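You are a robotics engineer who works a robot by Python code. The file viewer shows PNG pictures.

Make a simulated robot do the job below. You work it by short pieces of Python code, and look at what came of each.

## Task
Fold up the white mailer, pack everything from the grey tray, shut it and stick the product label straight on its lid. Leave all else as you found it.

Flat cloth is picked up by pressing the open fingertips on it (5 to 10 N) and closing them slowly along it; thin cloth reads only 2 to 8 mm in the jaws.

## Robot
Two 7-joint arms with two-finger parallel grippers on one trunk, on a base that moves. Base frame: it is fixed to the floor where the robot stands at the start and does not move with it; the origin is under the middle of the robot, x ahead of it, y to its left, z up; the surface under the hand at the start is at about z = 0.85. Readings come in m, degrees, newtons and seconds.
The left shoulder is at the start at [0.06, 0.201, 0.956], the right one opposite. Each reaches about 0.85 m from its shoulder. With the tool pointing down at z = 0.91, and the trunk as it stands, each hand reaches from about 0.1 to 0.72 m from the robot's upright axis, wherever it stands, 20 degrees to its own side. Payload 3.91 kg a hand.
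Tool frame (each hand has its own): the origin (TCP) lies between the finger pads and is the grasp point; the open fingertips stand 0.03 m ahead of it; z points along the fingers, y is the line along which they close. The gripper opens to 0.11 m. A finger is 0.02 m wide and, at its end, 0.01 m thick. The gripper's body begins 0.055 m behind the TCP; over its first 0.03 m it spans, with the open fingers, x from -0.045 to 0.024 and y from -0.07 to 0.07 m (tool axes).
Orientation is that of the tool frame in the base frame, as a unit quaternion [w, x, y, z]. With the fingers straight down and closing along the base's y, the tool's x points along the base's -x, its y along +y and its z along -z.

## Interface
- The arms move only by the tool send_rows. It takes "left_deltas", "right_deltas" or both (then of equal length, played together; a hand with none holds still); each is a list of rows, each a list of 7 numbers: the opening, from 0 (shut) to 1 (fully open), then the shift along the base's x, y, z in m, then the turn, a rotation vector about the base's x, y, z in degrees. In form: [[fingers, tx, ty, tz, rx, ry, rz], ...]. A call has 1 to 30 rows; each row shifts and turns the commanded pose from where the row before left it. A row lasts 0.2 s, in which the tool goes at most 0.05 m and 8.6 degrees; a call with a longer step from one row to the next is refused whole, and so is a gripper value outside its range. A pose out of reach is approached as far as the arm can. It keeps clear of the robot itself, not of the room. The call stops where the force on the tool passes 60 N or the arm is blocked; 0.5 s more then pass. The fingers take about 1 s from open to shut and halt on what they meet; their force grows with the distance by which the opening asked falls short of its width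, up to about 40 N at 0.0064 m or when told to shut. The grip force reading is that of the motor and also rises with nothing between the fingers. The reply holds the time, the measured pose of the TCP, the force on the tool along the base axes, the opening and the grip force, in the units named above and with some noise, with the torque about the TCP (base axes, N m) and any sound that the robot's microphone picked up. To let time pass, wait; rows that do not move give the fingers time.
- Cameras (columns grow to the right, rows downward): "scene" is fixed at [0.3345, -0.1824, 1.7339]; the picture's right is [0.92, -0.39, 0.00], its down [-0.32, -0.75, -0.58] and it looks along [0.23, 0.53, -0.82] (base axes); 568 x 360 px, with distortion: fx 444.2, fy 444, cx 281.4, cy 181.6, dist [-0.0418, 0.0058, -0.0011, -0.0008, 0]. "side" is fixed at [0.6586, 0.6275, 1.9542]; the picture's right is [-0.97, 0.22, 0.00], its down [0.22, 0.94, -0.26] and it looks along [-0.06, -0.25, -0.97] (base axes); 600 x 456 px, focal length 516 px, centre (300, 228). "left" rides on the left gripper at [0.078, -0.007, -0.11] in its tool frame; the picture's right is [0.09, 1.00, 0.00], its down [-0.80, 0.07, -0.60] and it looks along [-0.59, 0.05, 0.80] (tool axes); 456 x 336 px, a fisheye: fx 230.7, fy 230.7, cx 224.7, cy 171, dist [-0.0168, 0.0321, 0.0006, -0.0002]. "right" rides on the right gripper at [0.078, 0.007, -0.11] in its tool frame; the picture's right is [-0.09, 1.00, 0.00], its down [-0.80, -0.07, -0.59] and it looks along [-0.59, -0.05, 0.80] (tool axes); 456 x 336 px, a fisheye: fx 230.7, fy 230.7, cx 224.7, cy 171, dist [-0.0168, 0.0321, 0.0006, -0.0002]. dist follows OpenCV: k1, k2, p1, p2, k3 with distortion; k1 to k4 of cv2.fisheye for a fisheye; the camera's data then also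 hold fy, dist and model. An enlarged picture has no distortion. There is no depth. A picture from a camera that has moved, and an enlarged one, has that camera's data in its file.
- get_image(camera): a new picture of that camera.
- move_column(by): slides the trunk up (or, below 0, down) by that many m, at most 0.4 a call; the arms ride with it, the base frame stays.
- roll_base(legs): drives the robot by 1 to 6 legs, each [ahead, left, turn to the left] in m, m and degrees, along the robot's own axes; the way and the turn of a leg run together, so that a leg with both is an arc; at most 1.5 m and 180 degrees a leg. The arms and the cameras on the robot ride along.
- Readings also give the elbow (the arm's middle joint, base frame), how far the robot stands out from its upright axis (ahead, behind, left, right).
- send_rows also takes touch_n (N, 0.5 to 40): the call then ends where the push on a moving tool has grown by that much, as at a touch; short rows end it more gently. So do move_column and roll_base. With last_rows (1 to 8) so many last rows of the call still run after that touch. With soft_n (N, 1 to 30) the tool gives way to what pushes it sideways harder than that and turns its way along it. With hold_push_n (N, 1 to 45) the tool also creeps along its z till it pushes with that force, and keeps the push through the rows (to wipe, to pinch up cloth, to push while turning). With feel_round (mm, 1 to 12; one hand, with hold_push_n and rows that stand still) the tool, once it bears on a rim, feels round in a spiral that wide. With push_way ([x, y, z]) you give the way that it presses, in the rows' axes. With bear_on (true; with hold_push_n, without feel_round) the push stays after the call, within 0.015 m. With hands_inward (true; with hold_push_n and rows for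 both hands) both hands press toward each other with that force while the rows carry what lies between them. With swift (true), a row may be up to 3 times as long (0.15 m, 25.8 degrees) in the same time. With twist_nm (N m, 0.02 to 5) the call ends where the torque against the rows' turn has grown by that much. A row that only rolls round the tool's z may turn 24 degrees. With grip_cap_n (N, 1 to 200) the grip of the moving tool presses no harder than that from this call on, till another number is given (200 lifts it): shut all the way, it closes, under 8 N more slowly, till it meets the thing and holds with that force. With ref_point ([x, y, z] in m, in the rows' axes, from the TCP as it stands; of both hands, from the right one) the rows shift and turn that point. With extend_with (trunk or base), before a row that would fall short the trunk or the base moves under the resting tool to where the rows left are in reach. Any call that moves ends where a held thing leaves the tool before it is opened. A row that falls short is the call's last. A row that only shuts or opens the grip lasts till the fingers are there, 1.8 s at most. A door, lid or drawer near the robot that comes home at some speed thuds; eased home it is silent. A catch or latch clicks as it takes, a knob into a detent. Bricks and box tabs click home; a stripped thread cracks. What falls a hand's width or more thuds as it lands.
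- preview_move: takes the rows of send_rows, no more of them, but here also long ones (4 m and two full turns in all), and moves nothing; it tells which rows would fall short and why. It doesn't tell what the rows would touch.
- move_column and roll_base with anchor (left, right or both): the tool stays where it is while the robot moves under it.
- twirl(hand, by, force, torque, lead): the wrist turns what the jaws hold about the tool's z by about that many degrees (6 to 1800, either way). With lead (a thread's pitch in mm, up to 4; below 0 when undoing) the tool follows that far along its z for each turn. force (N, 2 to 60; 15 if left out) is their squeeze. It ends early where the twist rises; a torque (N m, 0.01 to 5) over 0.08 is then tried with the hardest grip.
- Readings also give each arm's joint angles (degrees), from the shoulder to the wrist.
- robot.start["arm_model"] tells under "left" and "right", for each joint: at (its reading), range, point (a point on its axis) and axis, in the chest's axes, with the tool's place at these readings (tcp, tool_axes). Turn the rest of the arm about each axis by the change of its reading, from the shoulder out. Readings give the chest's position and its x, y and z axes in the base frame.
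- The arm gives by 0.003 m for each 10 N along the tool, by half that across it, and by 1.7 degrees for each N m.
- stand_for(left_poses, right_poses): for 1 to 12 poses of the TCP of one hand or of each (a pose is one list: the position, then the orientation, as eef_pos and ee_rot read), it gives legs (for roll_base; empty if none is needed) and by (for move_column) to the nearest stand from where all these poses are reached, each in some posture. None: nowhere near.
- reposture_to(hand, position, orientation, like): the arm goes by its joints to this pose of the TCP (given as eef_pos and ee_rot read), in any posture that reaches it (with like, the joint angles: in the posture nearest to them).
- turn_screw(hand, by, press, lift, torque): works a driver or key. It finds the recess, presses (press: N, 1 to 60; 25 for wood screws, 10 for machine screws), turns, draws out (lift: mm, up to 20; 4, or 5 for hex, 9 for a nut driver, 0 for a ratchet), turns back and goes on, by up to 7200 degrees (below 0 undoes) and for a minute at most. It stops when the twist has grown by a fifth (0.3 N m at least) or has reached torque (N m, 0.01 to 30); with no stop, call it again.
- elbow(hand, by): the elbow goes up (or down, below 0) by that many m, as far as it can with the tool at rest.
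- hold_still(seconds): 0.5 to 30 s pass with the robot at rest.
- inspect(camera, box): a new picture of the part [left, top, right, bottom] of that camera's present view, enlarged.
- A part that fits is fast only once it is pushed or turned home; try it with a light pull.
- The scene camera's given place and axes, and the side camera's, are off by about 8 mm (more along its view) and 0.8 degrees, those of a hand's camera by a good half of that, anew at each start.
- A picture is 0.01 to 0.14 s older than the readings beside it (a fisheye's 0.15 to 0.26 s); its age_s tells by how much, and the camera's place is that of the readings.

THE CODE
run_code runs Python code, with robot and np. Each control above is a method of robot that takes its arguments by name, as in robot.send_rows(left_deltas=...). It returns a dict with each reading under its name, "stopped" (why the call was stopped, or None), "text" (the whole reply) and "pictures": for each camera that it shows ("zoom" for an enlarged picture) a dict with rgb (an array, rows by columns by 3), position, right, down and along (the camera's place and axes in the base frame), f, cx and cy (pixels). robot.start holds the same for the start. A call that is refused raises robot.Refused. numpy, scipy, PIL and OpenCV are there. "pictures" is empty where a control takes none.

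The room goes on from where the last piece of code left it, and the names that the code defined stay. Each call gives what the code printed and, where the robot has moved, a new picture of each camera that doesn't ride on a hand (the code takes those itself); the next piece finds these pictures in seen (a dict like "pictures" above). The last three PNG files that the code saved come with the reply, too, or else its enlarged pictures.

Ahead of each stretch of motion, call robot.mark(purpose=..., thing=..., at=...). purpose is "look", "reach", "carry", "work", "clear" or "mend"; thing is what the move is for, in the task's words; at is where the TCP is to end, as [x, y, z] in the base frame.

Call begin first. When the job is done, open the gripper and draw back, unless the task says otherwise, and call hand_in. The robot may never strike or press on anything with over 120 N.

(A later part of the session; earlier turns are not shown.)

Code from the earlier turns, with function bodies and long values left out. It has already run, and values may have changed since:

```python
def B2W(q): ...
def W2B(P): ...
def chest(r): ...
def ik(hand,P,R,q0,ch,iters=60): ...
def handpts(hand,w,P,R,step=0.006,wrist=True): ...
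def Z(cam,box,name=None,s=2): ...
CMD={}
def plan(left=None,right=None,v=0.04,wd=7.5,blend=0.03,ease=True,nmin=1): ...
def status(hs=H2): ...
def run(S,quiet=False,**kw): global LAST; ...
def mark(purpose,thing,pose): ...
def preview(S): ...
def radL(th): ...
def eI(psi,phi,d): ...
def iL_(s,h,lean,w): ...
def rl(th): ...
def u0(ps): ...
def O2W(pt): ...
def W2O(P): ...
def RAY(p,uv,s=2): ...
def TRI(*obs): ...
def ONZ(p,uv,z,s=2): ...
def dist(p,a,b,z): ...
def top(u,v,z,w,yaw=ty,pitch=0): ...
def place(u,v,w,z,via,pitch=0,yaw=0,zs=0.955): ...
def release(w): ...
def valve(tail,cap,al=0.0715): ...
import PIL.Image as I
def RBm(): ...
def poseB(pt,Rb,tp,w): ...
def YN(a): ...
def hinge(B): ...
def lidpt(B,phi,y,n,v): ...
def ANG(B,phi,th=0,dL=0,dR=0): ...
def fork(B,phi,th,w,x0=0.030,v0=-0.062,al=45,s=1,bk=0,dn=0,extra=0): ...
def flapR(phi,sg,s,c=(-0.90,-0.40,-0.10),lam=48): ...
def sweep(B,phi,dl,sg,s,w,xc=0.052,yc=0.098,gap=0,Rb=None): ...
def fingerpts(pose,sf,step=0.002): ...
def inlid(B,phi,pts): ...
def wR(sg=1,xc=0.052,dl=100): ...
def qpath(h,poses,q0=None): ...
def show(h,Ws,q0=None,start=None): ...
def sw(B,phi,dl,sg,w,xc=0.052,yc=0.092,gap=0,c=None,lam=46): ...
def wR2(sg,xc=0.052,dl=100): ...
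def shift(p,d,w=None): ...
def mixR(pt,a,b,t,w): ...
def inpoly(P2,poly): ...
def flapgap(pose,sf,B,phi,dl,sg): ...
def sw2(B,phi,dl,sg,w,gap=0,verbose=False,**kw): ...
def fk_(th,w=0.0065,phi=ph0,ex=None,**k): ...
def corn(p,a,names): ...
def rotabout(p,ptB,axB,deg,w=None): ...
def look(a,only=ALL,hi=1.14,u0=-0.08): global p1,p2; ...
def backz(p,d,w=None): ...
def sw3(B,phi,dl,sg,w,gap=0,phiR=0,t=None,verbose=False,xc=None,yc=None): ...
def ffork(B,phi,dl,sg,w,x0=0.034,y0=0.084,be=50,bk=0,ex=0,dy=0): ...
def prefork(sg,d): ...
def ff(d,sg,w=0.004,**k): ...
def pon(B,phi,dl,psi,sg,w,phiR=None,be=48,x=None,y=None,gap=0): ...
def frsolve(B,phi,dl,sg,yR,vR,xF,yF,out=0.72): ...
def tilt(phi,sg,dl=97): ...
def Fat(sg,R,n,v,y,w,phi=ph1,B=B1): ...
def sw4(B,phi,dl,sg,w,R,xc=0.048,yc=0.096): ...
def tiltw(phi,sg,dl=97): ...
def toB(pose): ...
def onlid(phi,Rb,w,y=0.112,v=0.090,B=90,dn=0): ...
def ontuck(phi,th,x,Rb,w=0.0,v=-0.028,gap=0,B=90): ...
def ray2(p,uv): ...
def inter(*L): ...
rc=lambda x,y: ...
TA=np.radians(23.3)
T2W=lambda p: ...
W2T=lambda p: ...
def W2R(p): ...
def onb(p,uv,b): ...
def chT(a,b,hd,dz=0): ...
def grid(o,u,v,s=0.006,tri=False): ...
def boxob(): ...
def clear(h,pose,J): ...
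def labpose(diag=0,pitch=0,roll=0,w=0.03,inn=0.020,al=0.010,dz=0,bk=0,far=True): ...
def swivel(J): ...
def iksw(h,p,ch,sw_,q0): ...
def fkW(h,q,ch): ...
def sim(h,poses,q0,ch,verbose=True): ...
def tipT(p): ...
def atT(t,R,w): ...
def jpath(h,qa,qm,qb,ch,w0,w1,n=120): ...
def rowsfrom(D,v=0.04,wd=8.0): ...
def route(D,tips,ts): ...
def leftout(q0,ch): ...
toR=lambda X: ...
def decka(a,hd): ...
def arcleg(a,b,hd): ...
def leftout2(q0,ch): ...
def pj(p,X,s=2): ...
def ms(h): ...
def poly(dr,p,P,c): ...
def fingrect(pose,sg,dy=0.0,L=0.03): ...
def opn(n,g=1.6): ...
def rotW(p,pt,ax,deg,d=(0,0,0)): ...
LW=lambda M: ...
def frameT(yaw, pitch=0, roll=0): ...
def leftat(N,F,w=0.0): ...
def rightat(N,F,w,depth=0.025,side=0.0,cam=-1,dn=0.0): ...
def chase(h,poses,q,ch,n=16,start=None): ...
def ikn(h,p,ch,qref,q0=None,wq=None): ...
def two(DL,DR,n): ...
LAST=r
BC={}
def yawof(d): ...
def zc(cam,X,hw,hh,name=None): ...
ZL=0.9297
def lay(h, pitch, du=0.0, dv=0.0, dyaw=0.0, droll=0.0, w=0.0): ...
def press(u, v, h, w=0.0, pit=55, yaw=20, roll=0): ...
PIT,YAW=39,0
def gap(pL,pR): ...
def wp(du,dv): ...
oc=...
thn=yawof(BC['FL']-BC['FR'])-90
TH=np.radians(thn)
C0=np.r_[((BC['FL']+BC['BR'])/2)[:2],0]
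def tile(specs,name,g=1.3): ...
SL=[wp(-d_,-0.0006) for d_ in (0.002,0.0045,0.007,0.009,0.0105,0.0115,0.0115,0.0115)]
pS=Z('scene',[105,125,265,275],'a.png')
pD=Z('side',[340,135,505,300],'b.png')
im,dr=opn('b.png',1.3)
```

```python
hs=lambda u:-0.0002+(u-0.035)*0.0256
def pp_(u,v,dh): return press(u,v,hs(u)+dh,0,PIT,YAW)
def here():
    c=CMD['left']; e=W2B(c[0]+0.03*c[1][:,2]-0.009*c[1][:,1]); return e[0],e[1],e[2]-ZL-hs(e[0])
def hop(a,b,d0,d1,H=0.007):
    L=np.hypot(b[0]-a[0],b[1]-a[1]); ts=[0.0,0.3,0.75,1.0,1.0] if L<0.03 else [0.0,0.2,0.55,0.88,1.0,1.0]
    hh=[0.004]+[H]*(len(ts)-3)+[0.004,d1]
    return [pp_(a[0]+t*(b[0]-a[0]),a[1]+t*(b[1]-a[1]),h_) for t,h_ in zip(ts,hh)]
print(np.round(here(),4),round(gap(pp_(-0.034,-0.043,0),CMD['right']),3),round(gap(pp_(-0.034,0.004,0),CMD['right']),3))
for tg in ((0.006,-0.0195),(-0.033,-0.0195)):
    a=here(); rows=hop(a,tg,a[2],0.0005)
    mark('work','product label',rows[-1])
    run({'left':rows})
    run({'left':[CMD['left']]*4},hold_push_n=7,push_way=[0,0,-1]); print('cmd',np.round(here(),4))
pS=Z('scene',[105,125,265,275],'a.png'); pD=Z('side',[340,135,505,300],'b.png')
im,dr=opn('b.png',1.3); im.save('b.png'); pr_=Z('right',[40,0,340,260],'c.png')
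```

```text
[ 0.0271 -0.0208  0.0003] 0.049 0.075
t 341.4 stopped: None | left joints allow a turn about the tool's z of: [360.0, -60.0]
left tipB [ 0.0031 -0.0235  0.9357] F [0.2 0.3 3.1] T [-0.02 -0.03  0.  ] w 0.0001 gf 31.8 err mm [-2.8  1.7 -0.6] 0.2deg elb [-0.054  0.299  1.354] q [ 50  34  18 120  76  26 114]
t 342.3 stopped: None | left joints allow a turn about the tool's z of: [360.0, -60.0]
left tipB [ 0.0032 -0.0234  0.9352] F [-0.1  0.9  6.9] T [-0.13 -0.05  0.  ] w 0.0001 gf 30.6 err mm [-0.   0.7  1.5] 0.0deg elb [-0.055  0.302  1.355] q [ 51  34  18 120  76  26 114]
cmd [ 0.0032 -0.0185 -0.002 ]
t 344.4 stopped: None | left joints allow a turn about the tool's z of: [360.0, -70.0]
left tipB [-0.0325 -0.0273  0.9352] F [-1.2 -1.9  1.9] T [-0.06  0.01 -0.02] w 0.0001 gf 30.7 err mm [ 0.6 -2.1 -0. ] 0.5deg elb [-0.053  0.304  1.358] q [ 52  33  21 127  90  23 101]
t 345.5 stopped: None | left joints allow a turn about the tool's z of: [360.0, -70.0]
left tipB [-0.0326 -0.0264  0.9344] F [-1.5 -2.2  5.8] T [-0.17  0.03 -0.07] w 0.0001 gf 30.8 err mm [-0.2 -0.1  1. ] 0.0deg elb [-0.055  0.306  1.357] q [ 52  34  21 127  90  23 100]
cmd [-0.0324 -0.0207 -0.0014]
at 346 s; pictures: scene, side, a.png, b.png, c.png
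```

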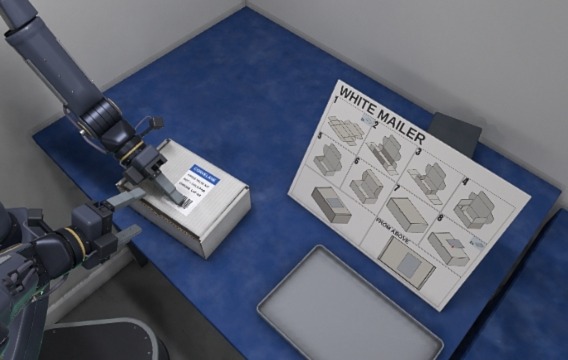

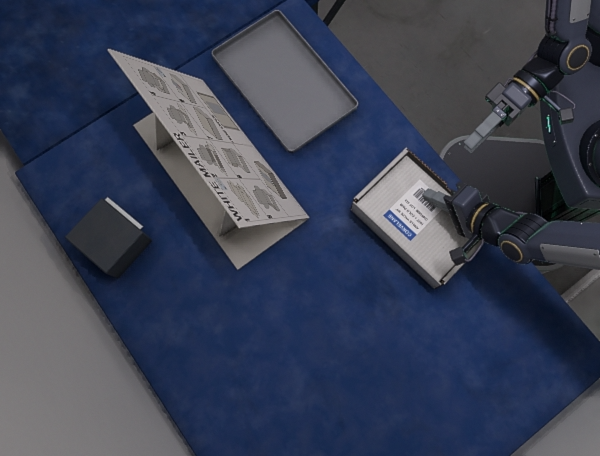

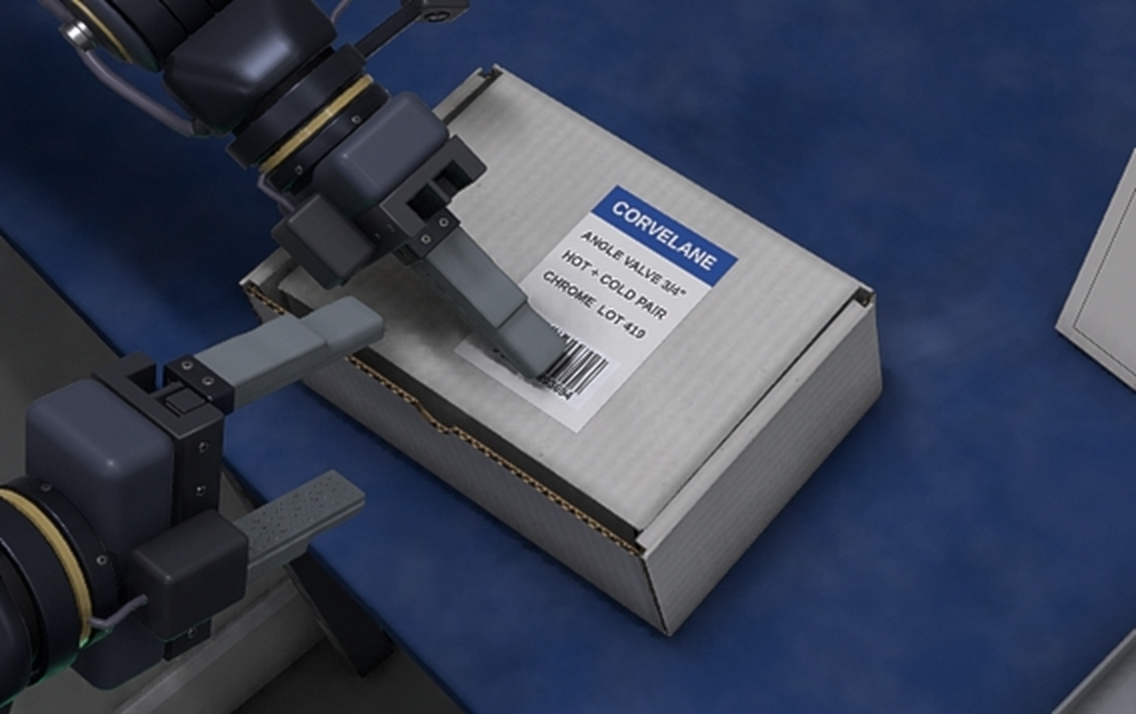

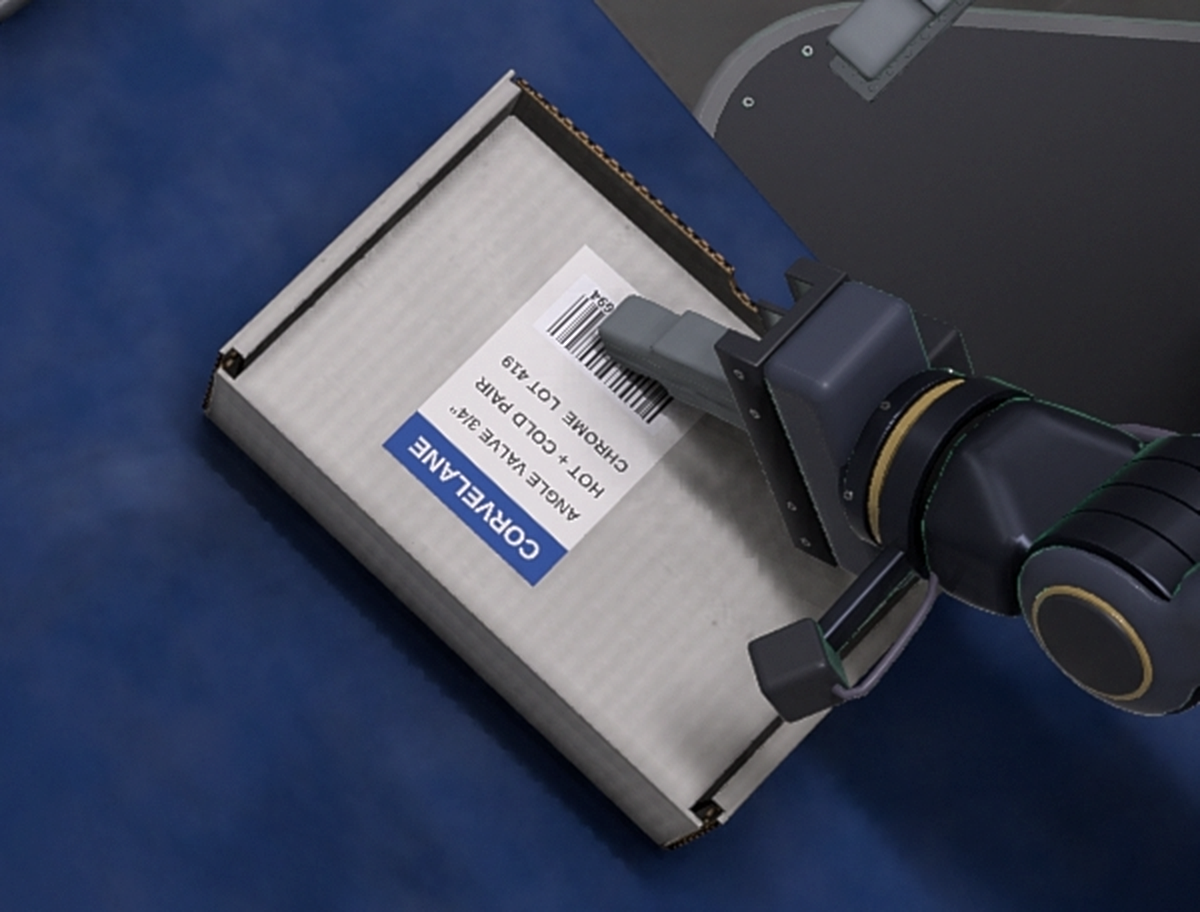

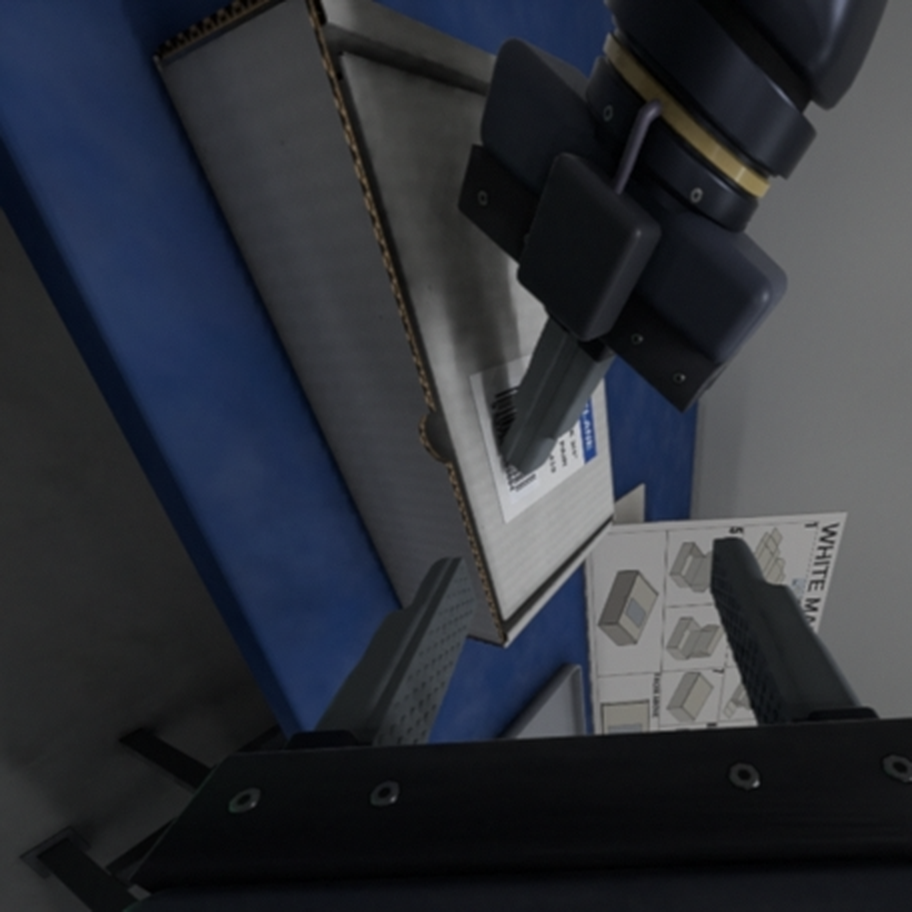

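```python
def dab(a,b,d=-0.0021):
    L=np.hypot(b[0]-a[0],b[1]-a[1]); ts=[0,0.5,1,1,1,1] if L<0.03 else [0,0.3,0.75,1,1,1,1]
    hh=[0.004]+[0.007]*(len(ts)-5)+[0.005,0.0005,d,d]
    return [pp_(a[0]+t*(b[0]-a[0]),a[1]+t*(b[1]-a[1]),h_) for t,h_ in zip(ts,hh)]
pts_=[(-0.035,0.006),(-0.035,-0.045),(0.006,-0.045),(0.006,0.006),(0.046,0.006),(0.046,-0.045)]
a=here()[:2]
for grp in (pts_[:3],pts_[3:]):
    rows=[]
    for b in grp: rows+=dab(a,b); a=b
    mark('work','product label',rows[-1]); run({'left':rows})
pS=Z('scene',[105,125,265,275],'a.png'); pD=Z('side',[340,135,505,300],'b.png')
im,dr=opn('b.png',1.3); im.save('b.png'); pr_=Z('right',[40,0,340,260],'c.png')
```

```text
t 349.8 stopped: None | left joints allow a turn about the tool's z of: [360.0, -60.0]
left tipB [ 0.0066 -0.0486  0.9349] F [-1.1  1.1  7.4] T [-0.06 -0.01  0.07] w 0.0001 gf 31.0 err mm [0.5 2.  1.4] 0.3deg elb [-0.048  0.291  1.347] q [ 48  36  19 119  79  22 114]
t 354.1 stopped: None | left joints allow a turn about the tool's z of: [360.0, -50.0]
left tipB [ 0.0474 -0.0482  0.9364] F [0.7 3.2 8.6] T [-0.09 -0.05 -0.01] w 0.0001 gf 30.6 err mm [1.4 2.4 1.8] 0.4deg elb [-0.041  0.277  1.349] q [ 45  37  14 110  67  27 128]
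at 354 s; pictures: scene, side, a.png, b.png, c.png
```

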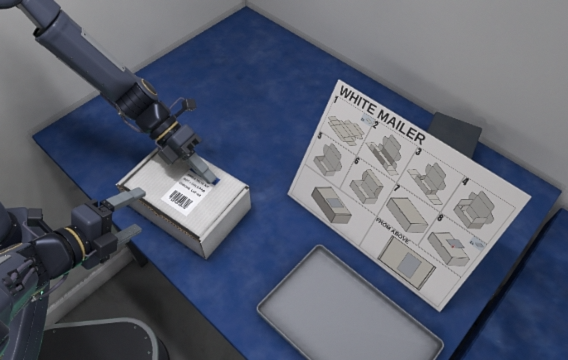

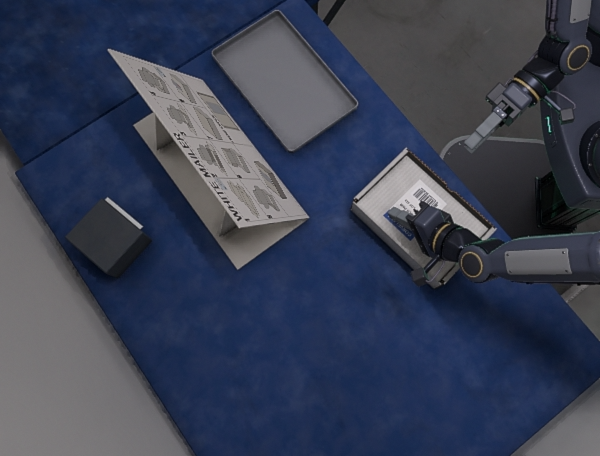

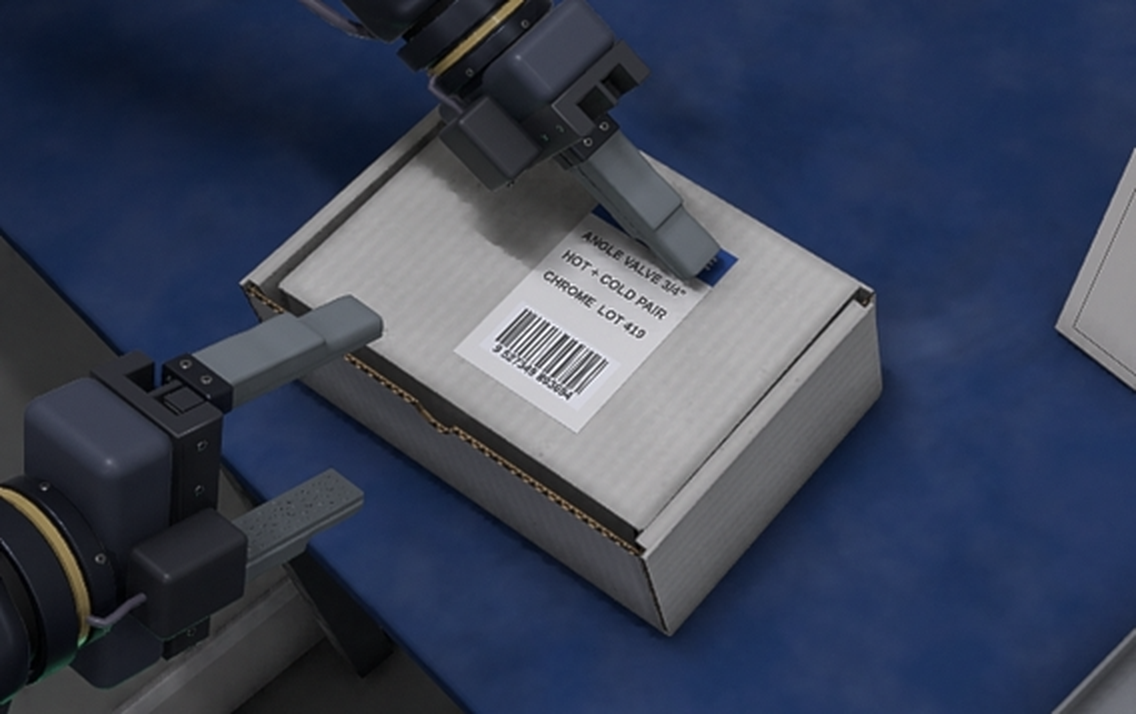

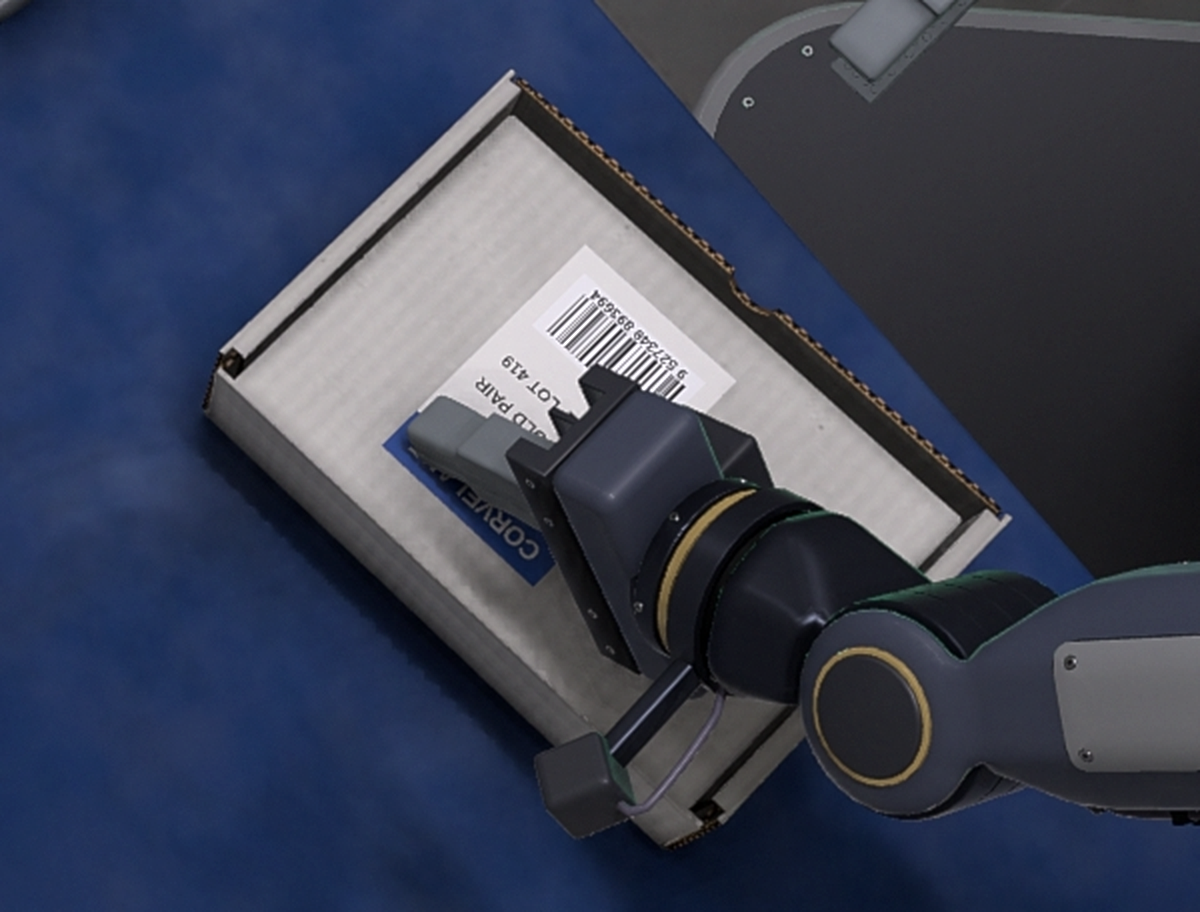

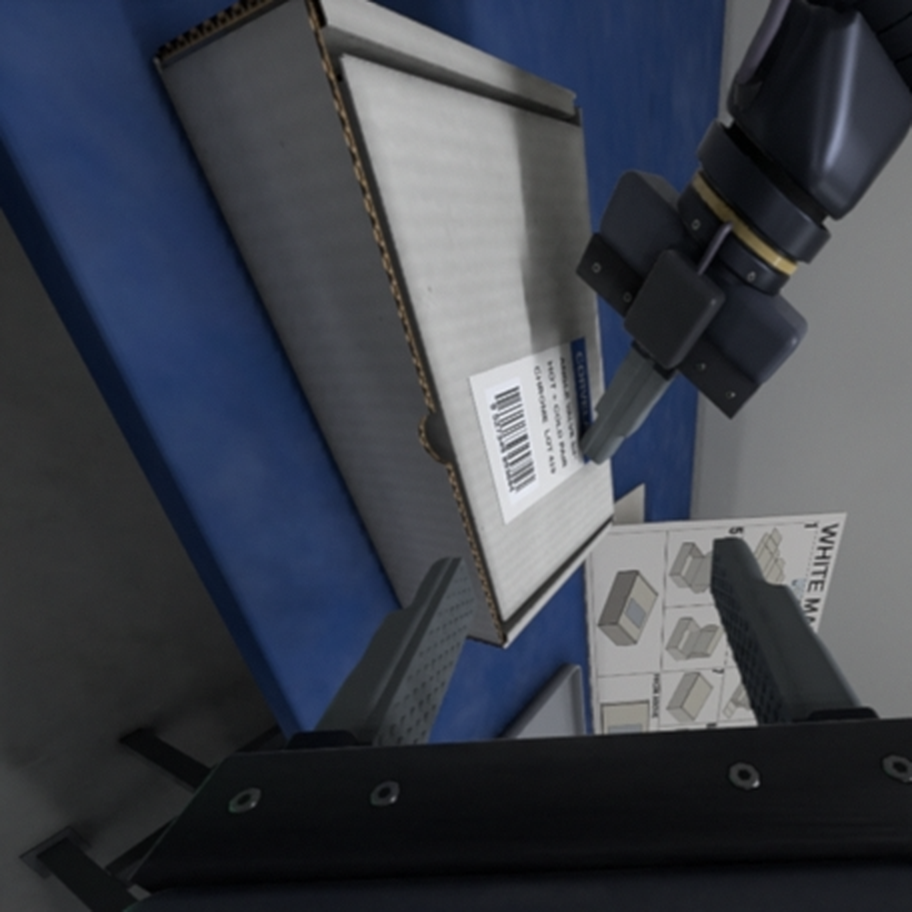

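```python
thT=np.degrees(TH-TA)
def front(u,z,w=0.0,pit=26,v=0.0):
    F=frameT(thT,pit,0); zt=F[:,0]; x=F[:,1]; R=np.stack([x,np.cross(zt,x),zt],1); return (B2W([u,v,z])-0.03*zt,R,w)
cu,cv,_=here()
WL_=[press(cu,cv,0.008,0,PIT,YAW),press(0.08,-0.025,0.016,0,43,0),press(0.103,-0.012,0.008,0,46,0),press(0.103,-0.012,-0.014,0,46,0)]
WR_=[front(-0.118,0.945,0.03,v=-0.008),front(-0.104,0.895,0.0),front(-0.0885,0.888,0.0)]
S=plan(left=WL_,right=WR_,v=0.016,wd=4,blend=0.012); print(len(S['left']))
q0L=np.array(LAST['left_joint angles'],float); q0R=np.array(LAST['right_joint angles'],float); ch=chest(LAST)
from scipy.spatial import cKDTree
def boxclr(h,p):
    hb=(handpts(h,p[2],p[0],p[1],0.004,True)-np.r_[C0[:2],0])@RBm()
    d=np.maximum(np.maximum(np.array([-0.0813,-0.125,0.85])-hb,hb-np.array([0.085,0.125,0.931])),0); return round(float(np.linalg.norm(d,axis=1).min()),4),round(float(hb[:,2].min()),3)
qa,qb=q0L,q0R
for a,b in zip(S['left'],S['right']):
    qa=ik('left',a[0],a[1],qa,ch)[0]; qb=ik('right',b[0],b[1],qb,ch)[0]
    print(np.round(W2B(a[0]+0.03*a[1][:,2]),3),boxclr('left',a),np.round(qa).astype(int),'|',np.round(W2B(b[0]+0.03*b[1][:,2]),3),round(b[2],3),boxclr('right',b),np.round(qb).astype(int))
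hb=(handpts('left',0,*press(0.086,-0.012,-0.014,0,46,0)[:2],0.003,True)-np.r_[C0[:2],0])@RBm(); m=(hb[:,0]<0.074)&(hb[:,1]<0.127); print('palm over lid',hb[m,2].min()-0.931)
preview(S)
```

```text
11
[ 0.046 -0.051  0.939] (0.0005, 0.932) [ 45  37  15 110  67  27 128] | [-0.121 -0.027  1.013] 0.075 (0.0717, 0.97) [-22  56  27 129  18 -56  45]
[ 0.051 -0.048  0.945] (0.0067, 0.938) [ 43  35  13 110  65  28 131] | [-0.12  -0.023  0.999] 0.066 (0.0645, 0.96) [-22  59  27 129  16 -58  46]
[ 0.059 -0.043  0.948] (0.009, 0.94) [ 42  35  11 108  62  29 135] | [-0.12  -0.019  0.985] 0.056 (0.0579, 0.95) [-22  62  26 128  14 -60  46]
[ 0.067 -0.039  0.949] (0.0109, 0.942) [ 41  34   9 107  59  31 138] | [-0.119 -0.015  0.971] 0.047 (0.0514, 0.94) [-22  65  25 128  12 -62  46]
[ 0.075 -0.034  0.951] (0.0123, 0.943) [ 40  34   7 105  57  32 141] | [-0.118 -0.011  0.956] 0.038 (0.0462, 0.931) [-22  68  24 127  10 -63  47]
[ 0.083 -0.029  0.95 ] (0.0121, 0.943) [ 39  34   5 104  54  33 143] | [-0.117 -0.008  0.942] 0.029 (0.038, 0.921) [-22  71  23 126   8 -65  47]
[ 0.091 -0.025  0.948] (0.01, 0.941) [ 38  34   4 102  52  34 145] | [-0.113 -0.005  0.928] 0.02 (0.0278, 0.91) [-22  74  22 124   7 -66  47]
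[ 0.099 -0.021  0.944] (0.007, 0.937) [ 37  35   3 101  51  34 147] | [-0.11  -0.003  0.915] 0.012 (0.0212, 0.9) [-23  76  22 122   6 -66  47]
[ 0.103 -0.019  0.936] (0.0078, 0.929) [ 38  36   2 100  50  34 147] | [-0.105 -0.001  0.901] 0.004 (0.0186, 0.89) [-23  79  21 120   4 -67  48]
[ 0.103 -0.018  0.927] (0.007, 0.92) [ 38  38   3  99  51  34 145] | [-0.095  0.     0.891] 0.0 (0.0094, 0.882) [-23  81  20 117   4 -66  48]
[ 0.103 -0.018  0.922] (0.007, 0.915) [ 39  38   3  99  51  33 145] | [-0.089 -0.     0.888] 0.0 (0.0028, 0.879) [-23  81  20 116   4 -65  48]
palm over lid 0.017362889839966367
preview: every row is in reach
at 354 s; pictures: scene, side
```

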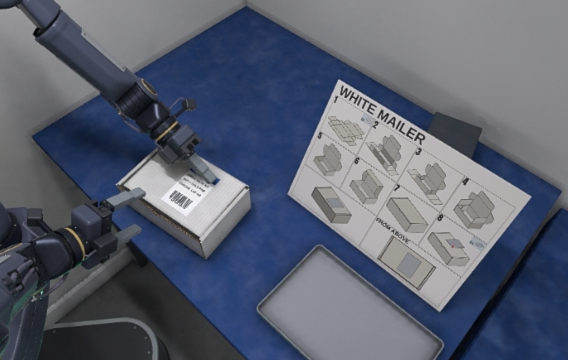

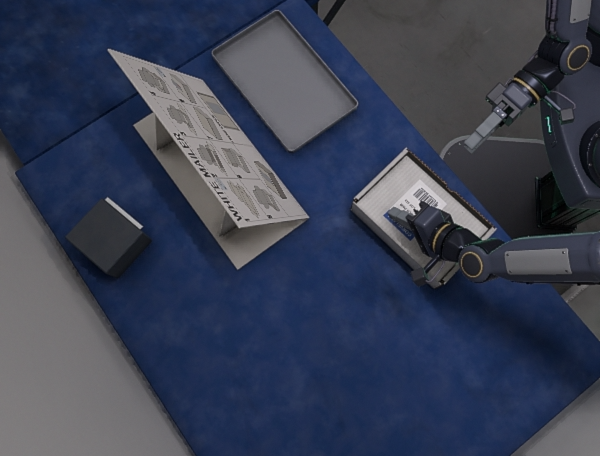

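```python
mark('mend','white mailer',S['left'][-1])
run(S)
pS=Z('scene',[105,125,265,275],'a.png'); pD=Z('side',[330,135,505,305],'b.png')
im,dr=opn('b.png',1.3); im.save('b.png'); pl_=Z('left',[100,60,360,260],'c.png')
```

```text
t 357.2 stopped: None | left joints allow a turn about the tool's z of: [360.0, -30.0] | right joints allow a turn about the tool's z of: [190.0, -170.0]
left tipB [ 0.1035 -0.0166  0.9214] F [ 0.3  0.6 -1. ] T [ 0.   -0.01  0.  ] w 0.0001 gf 30.6 err mm [ 0.6  1.6 -0.3] 0.6deg elb [-0.039  0.253  1.351] q [ 38  38   2 100  52  34 145]
right tipB [-0.0902  0.0025  0.887 ] F [ 0.1  0.5 -0.9] T [ 0.    0.   -0.01] w 0.0 gf 31.2 err mm [-1.7  2.3 -1. ] 0.4deg elb [-0.331 -0.192  1.236] q [-23  81  21 116   4 -65  48]
at 357 s; pictures: scene, side, a.png, b.png, c.png
```

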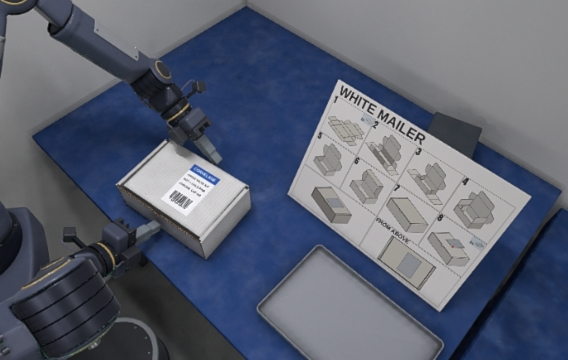

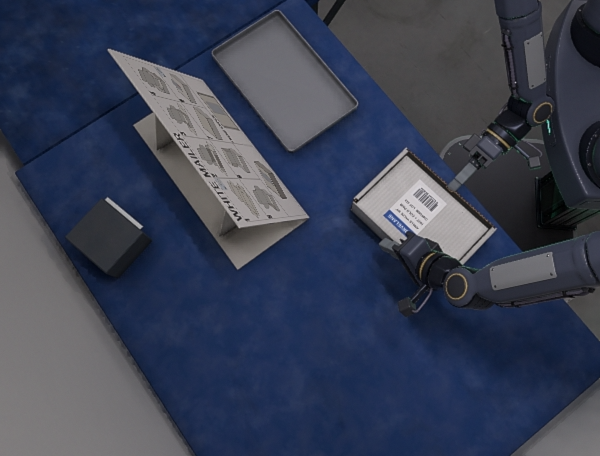

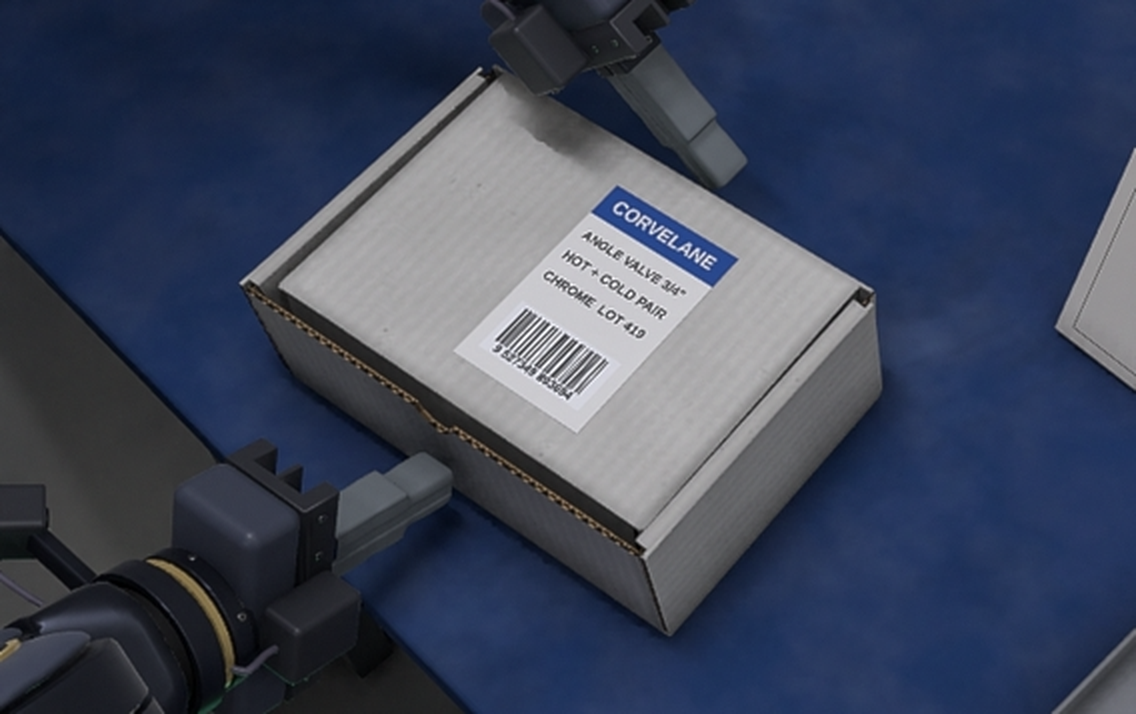

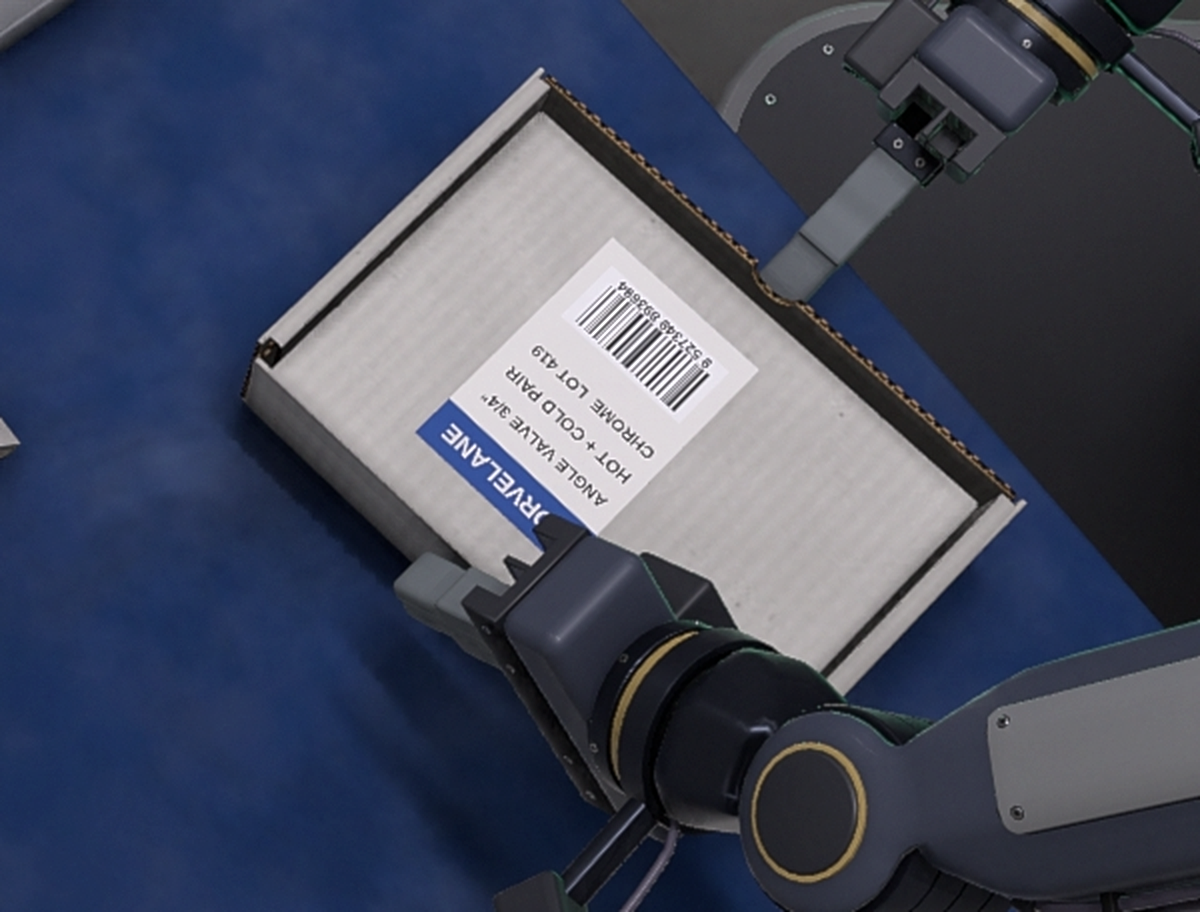

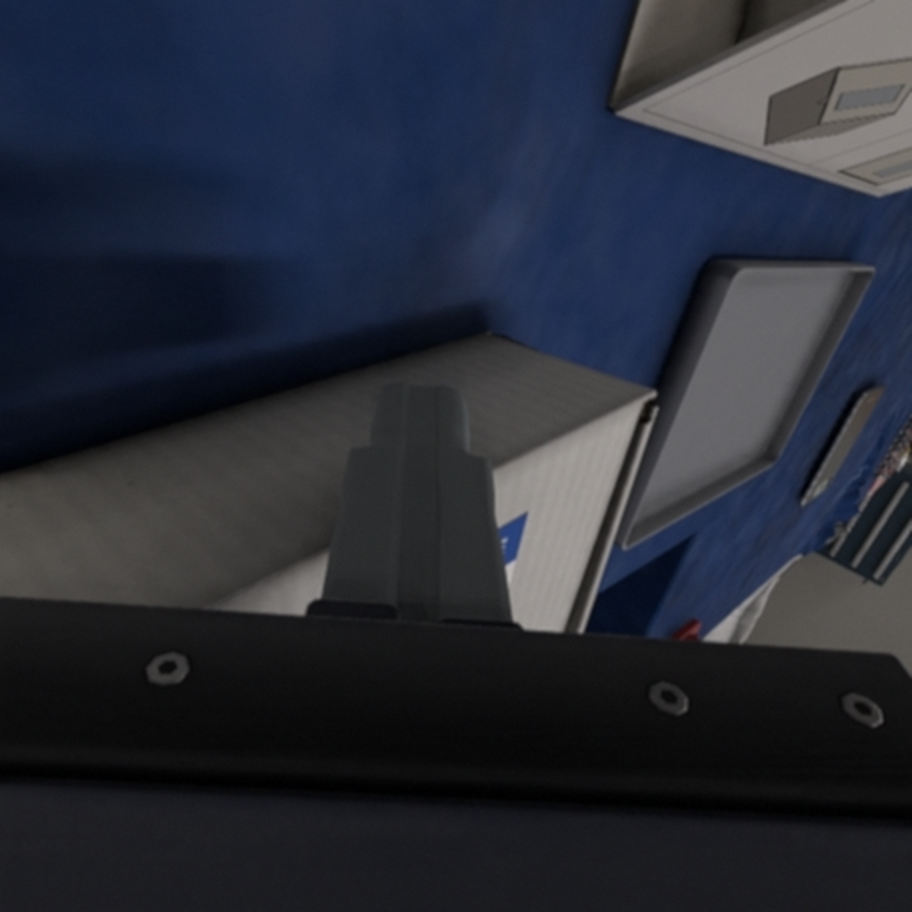

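```python
cL=CMD['left']; cR=CMD['right']; ub=RBm()[:,0]
dl_=[0.003,0.0065,0.009,0.011,0.013,0.015,0.0168,0.0183,0.0193,0.0193,0.0193]
dr_=[0.0015,0.003,0.004,0.0045]+[0.0045]*7
S={'left':[(cL[0]-d*ub,cL[1],0.0) for d in dl_],'right':[(cR[0]+d*ub,cR[1],0.0) for d in dr_]}
mark('mend','white mailer',S['left'][-1])
run(S,touch_n=8)
pS=Z('scene',[105,125,265,275],'a.png'); pD=Z('side',[330,135,505,305],'b.png')
im,dr=opn('b.png',1.3); im.save('b.png'); pl_=Z('left',[100,60,360,260],'c.png')
```

```text
t 359.6 stopped: None | left joints allow a turn about the tool's z of: [360.0, -40.0] | right joints allow a turn about the tool's z of: [190.0, -170.0]
left tipB [ 0.0888 -0.017   0.9208] F [ 6.4 -0.2  0.9] T [-0.02 -0.08  0.12] w 0.0001 gf 30.9 err mm [ 4.8  1.4 -1. ] 0.7deg elb [-0.045  0.258  1.357] q [ 39  36   4 103  54  31 142]
right tipB [-0.0861  0.0013  0.8876] F [-2.8 -0.6  0.2] T [ 0.01  0.   -0.02] w 0.0 gf 30.7 err mm [-2.1  1.1 -0.4] 0.5deg elb [-0.327 -0.191  1.234] q [-23  81  21 116   4 -64  47]
at 360 s; pictures: scene, side, a.png, b.png, c.png
```

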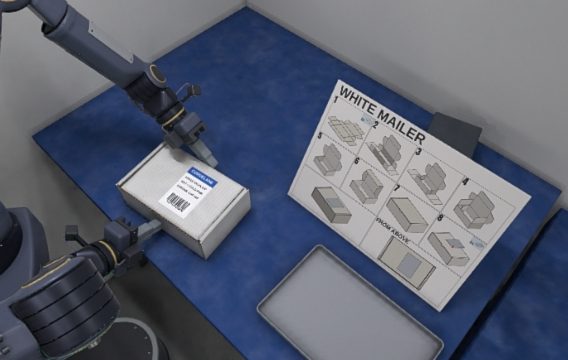

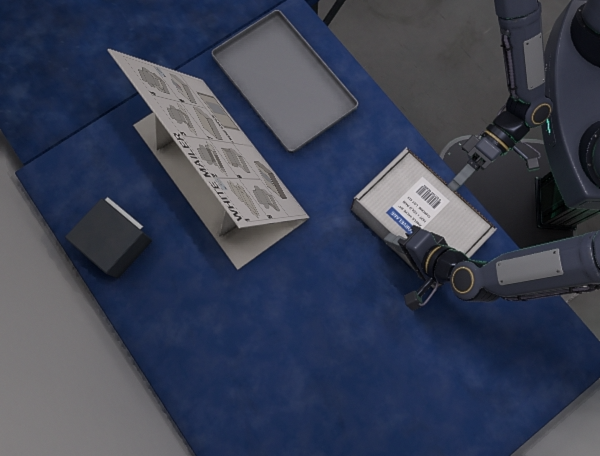

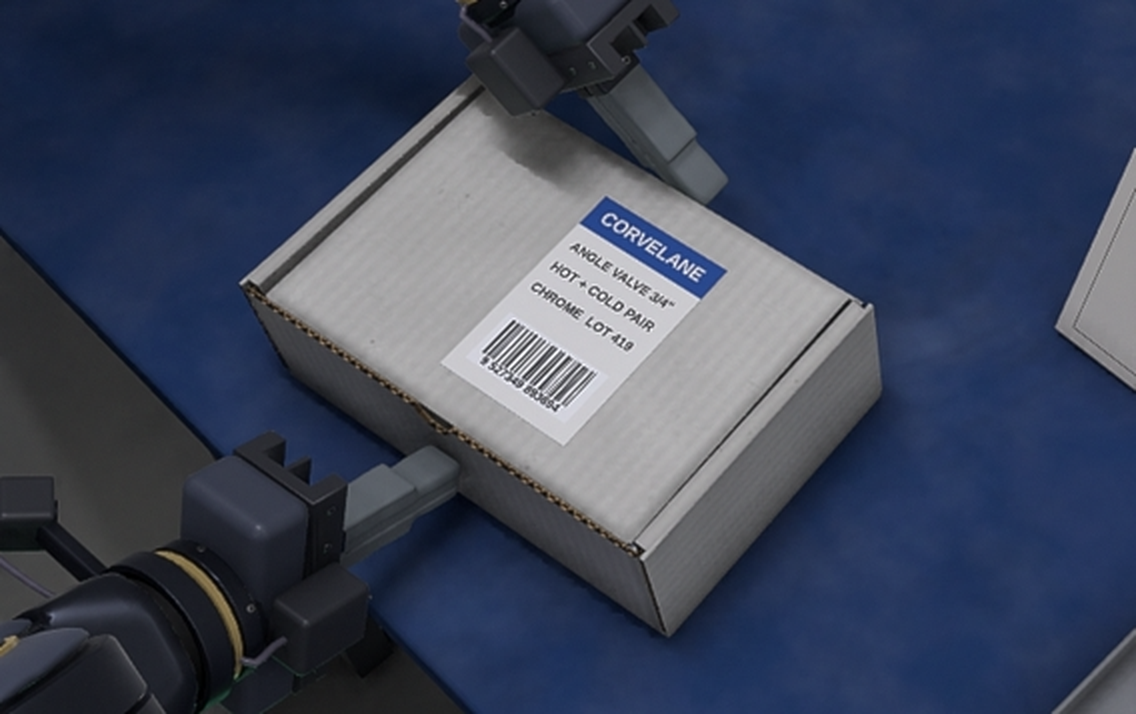

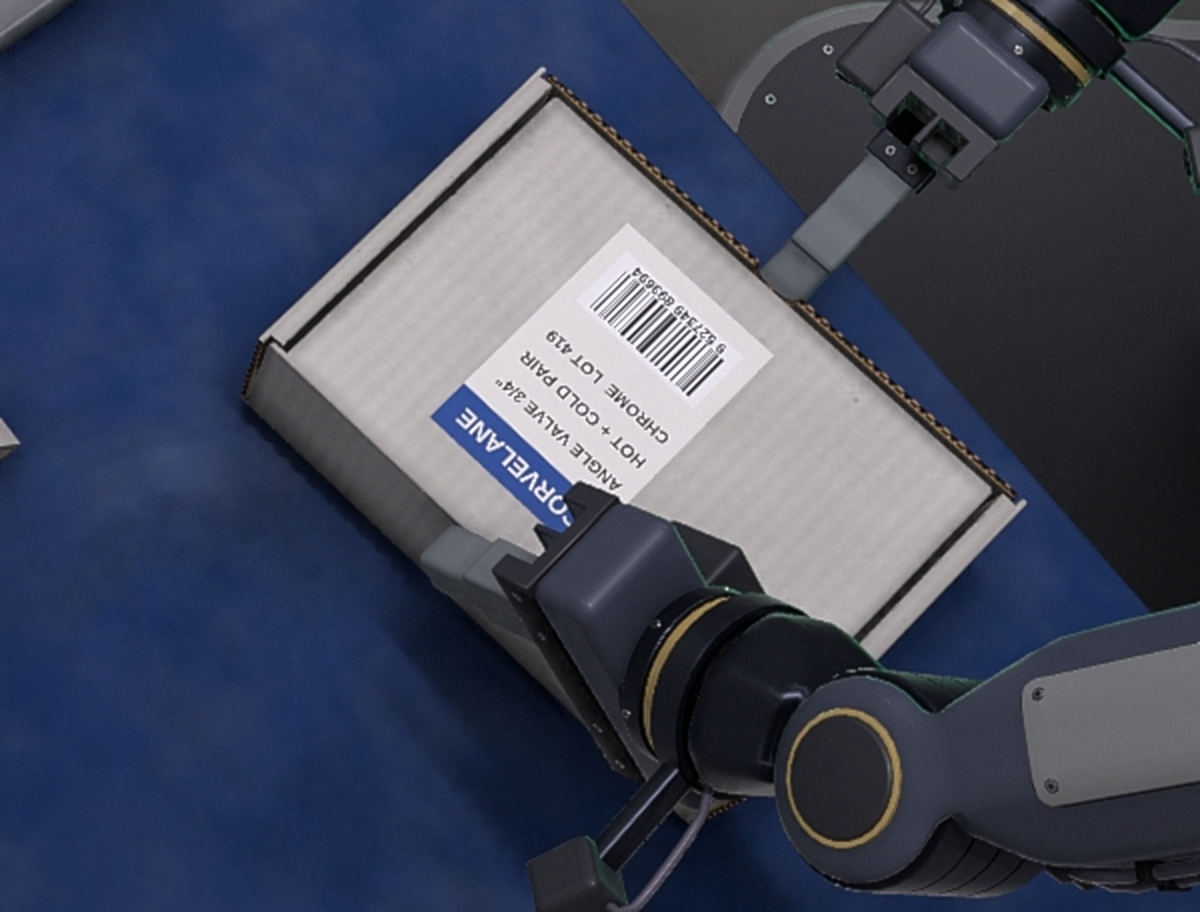

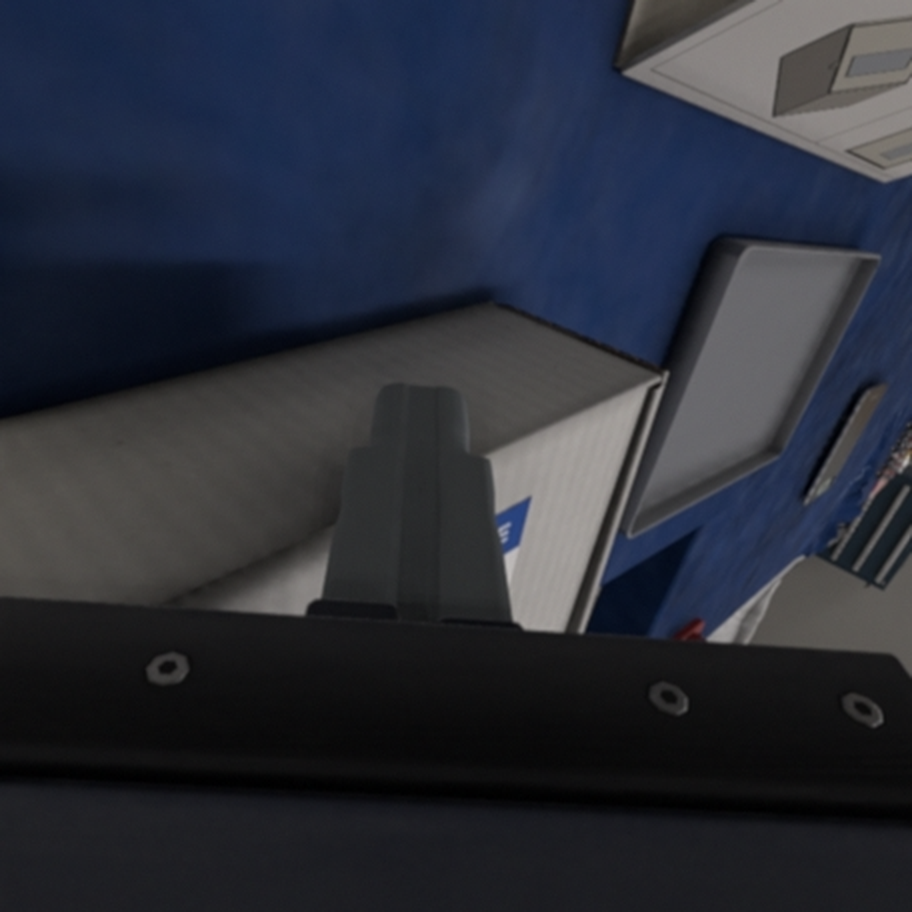

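```python
cL=CMD['left']; cR=CMD['right']
S={'left':[(cL[0]+d*ub,cL[1],0.0) for d in (0.003,0.007,0.011,0.014)],'right':[(cR[0]-d*ub,cR[1],0.0) for d in (0.0,0.002,0.005,0.008)]}
mark('clear','white mailer',S['left'][-1])
run(S); print(LAST['text'][-400:])
pS=Z('scene',[105,125,265,275],'a.png'); pD=Z('side',[330,135,505,305],'b.png')
im,dr=opn('b.png',1.3); im.save('b.png'); pl_=Z('left',[100,60,360,260],'c.png')
```

```text
t 360.8 stopped: None | left joints allow a turn about the tool's z of: [360.0, -30.0] | right joints allow a turn about the tool's z of: [190.0, -170.0]
left tipB [ 0.0984 -0.0172  0.9192] F [ 0.7 -0.3  0.2] T [ 0.01 -0.02  0.01] w 0.0001 gf 30.9 err mm [ 0.8  1.1 -2.5] 0.6deg elb [-0.041  0.253  1.351] q [ 38  38   2 100  52  33 144]
right tipB [-0.0925  0.0024  0.8873] F [ 0.4 -0.3 -0.1] T [0.   0.   0.03] w 0.0 gf 30.9 err mm [-0.4  2.2 -0.7] 0.4deg elb [-0.328 -0.192  1.235] q [-23  81  21 117   3 -66  48]
 1.235]
left joints allow a turn about the tool's z of: [360.0, -30.0]
right joints allow a turn about the tool's z of: [190.0, -170.0]
trunk travel left (down, up): [-0.586, 0.004]
robot x, y, heading: [-0.1549, 0.2689, -17.3]
stands out: [0.529, 0.287, 0.498, 0.292]
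chest position: [-0.1526, 0.2667, 1.1419]
chest axes: [[0.9549, -0.2969, -0.002], [0.2969, 0.9549, -0.0014], [0.0023, 0.0008, 1.0]]
at 361 s; pictures: scene, side, a.png, b.png, c.png
```

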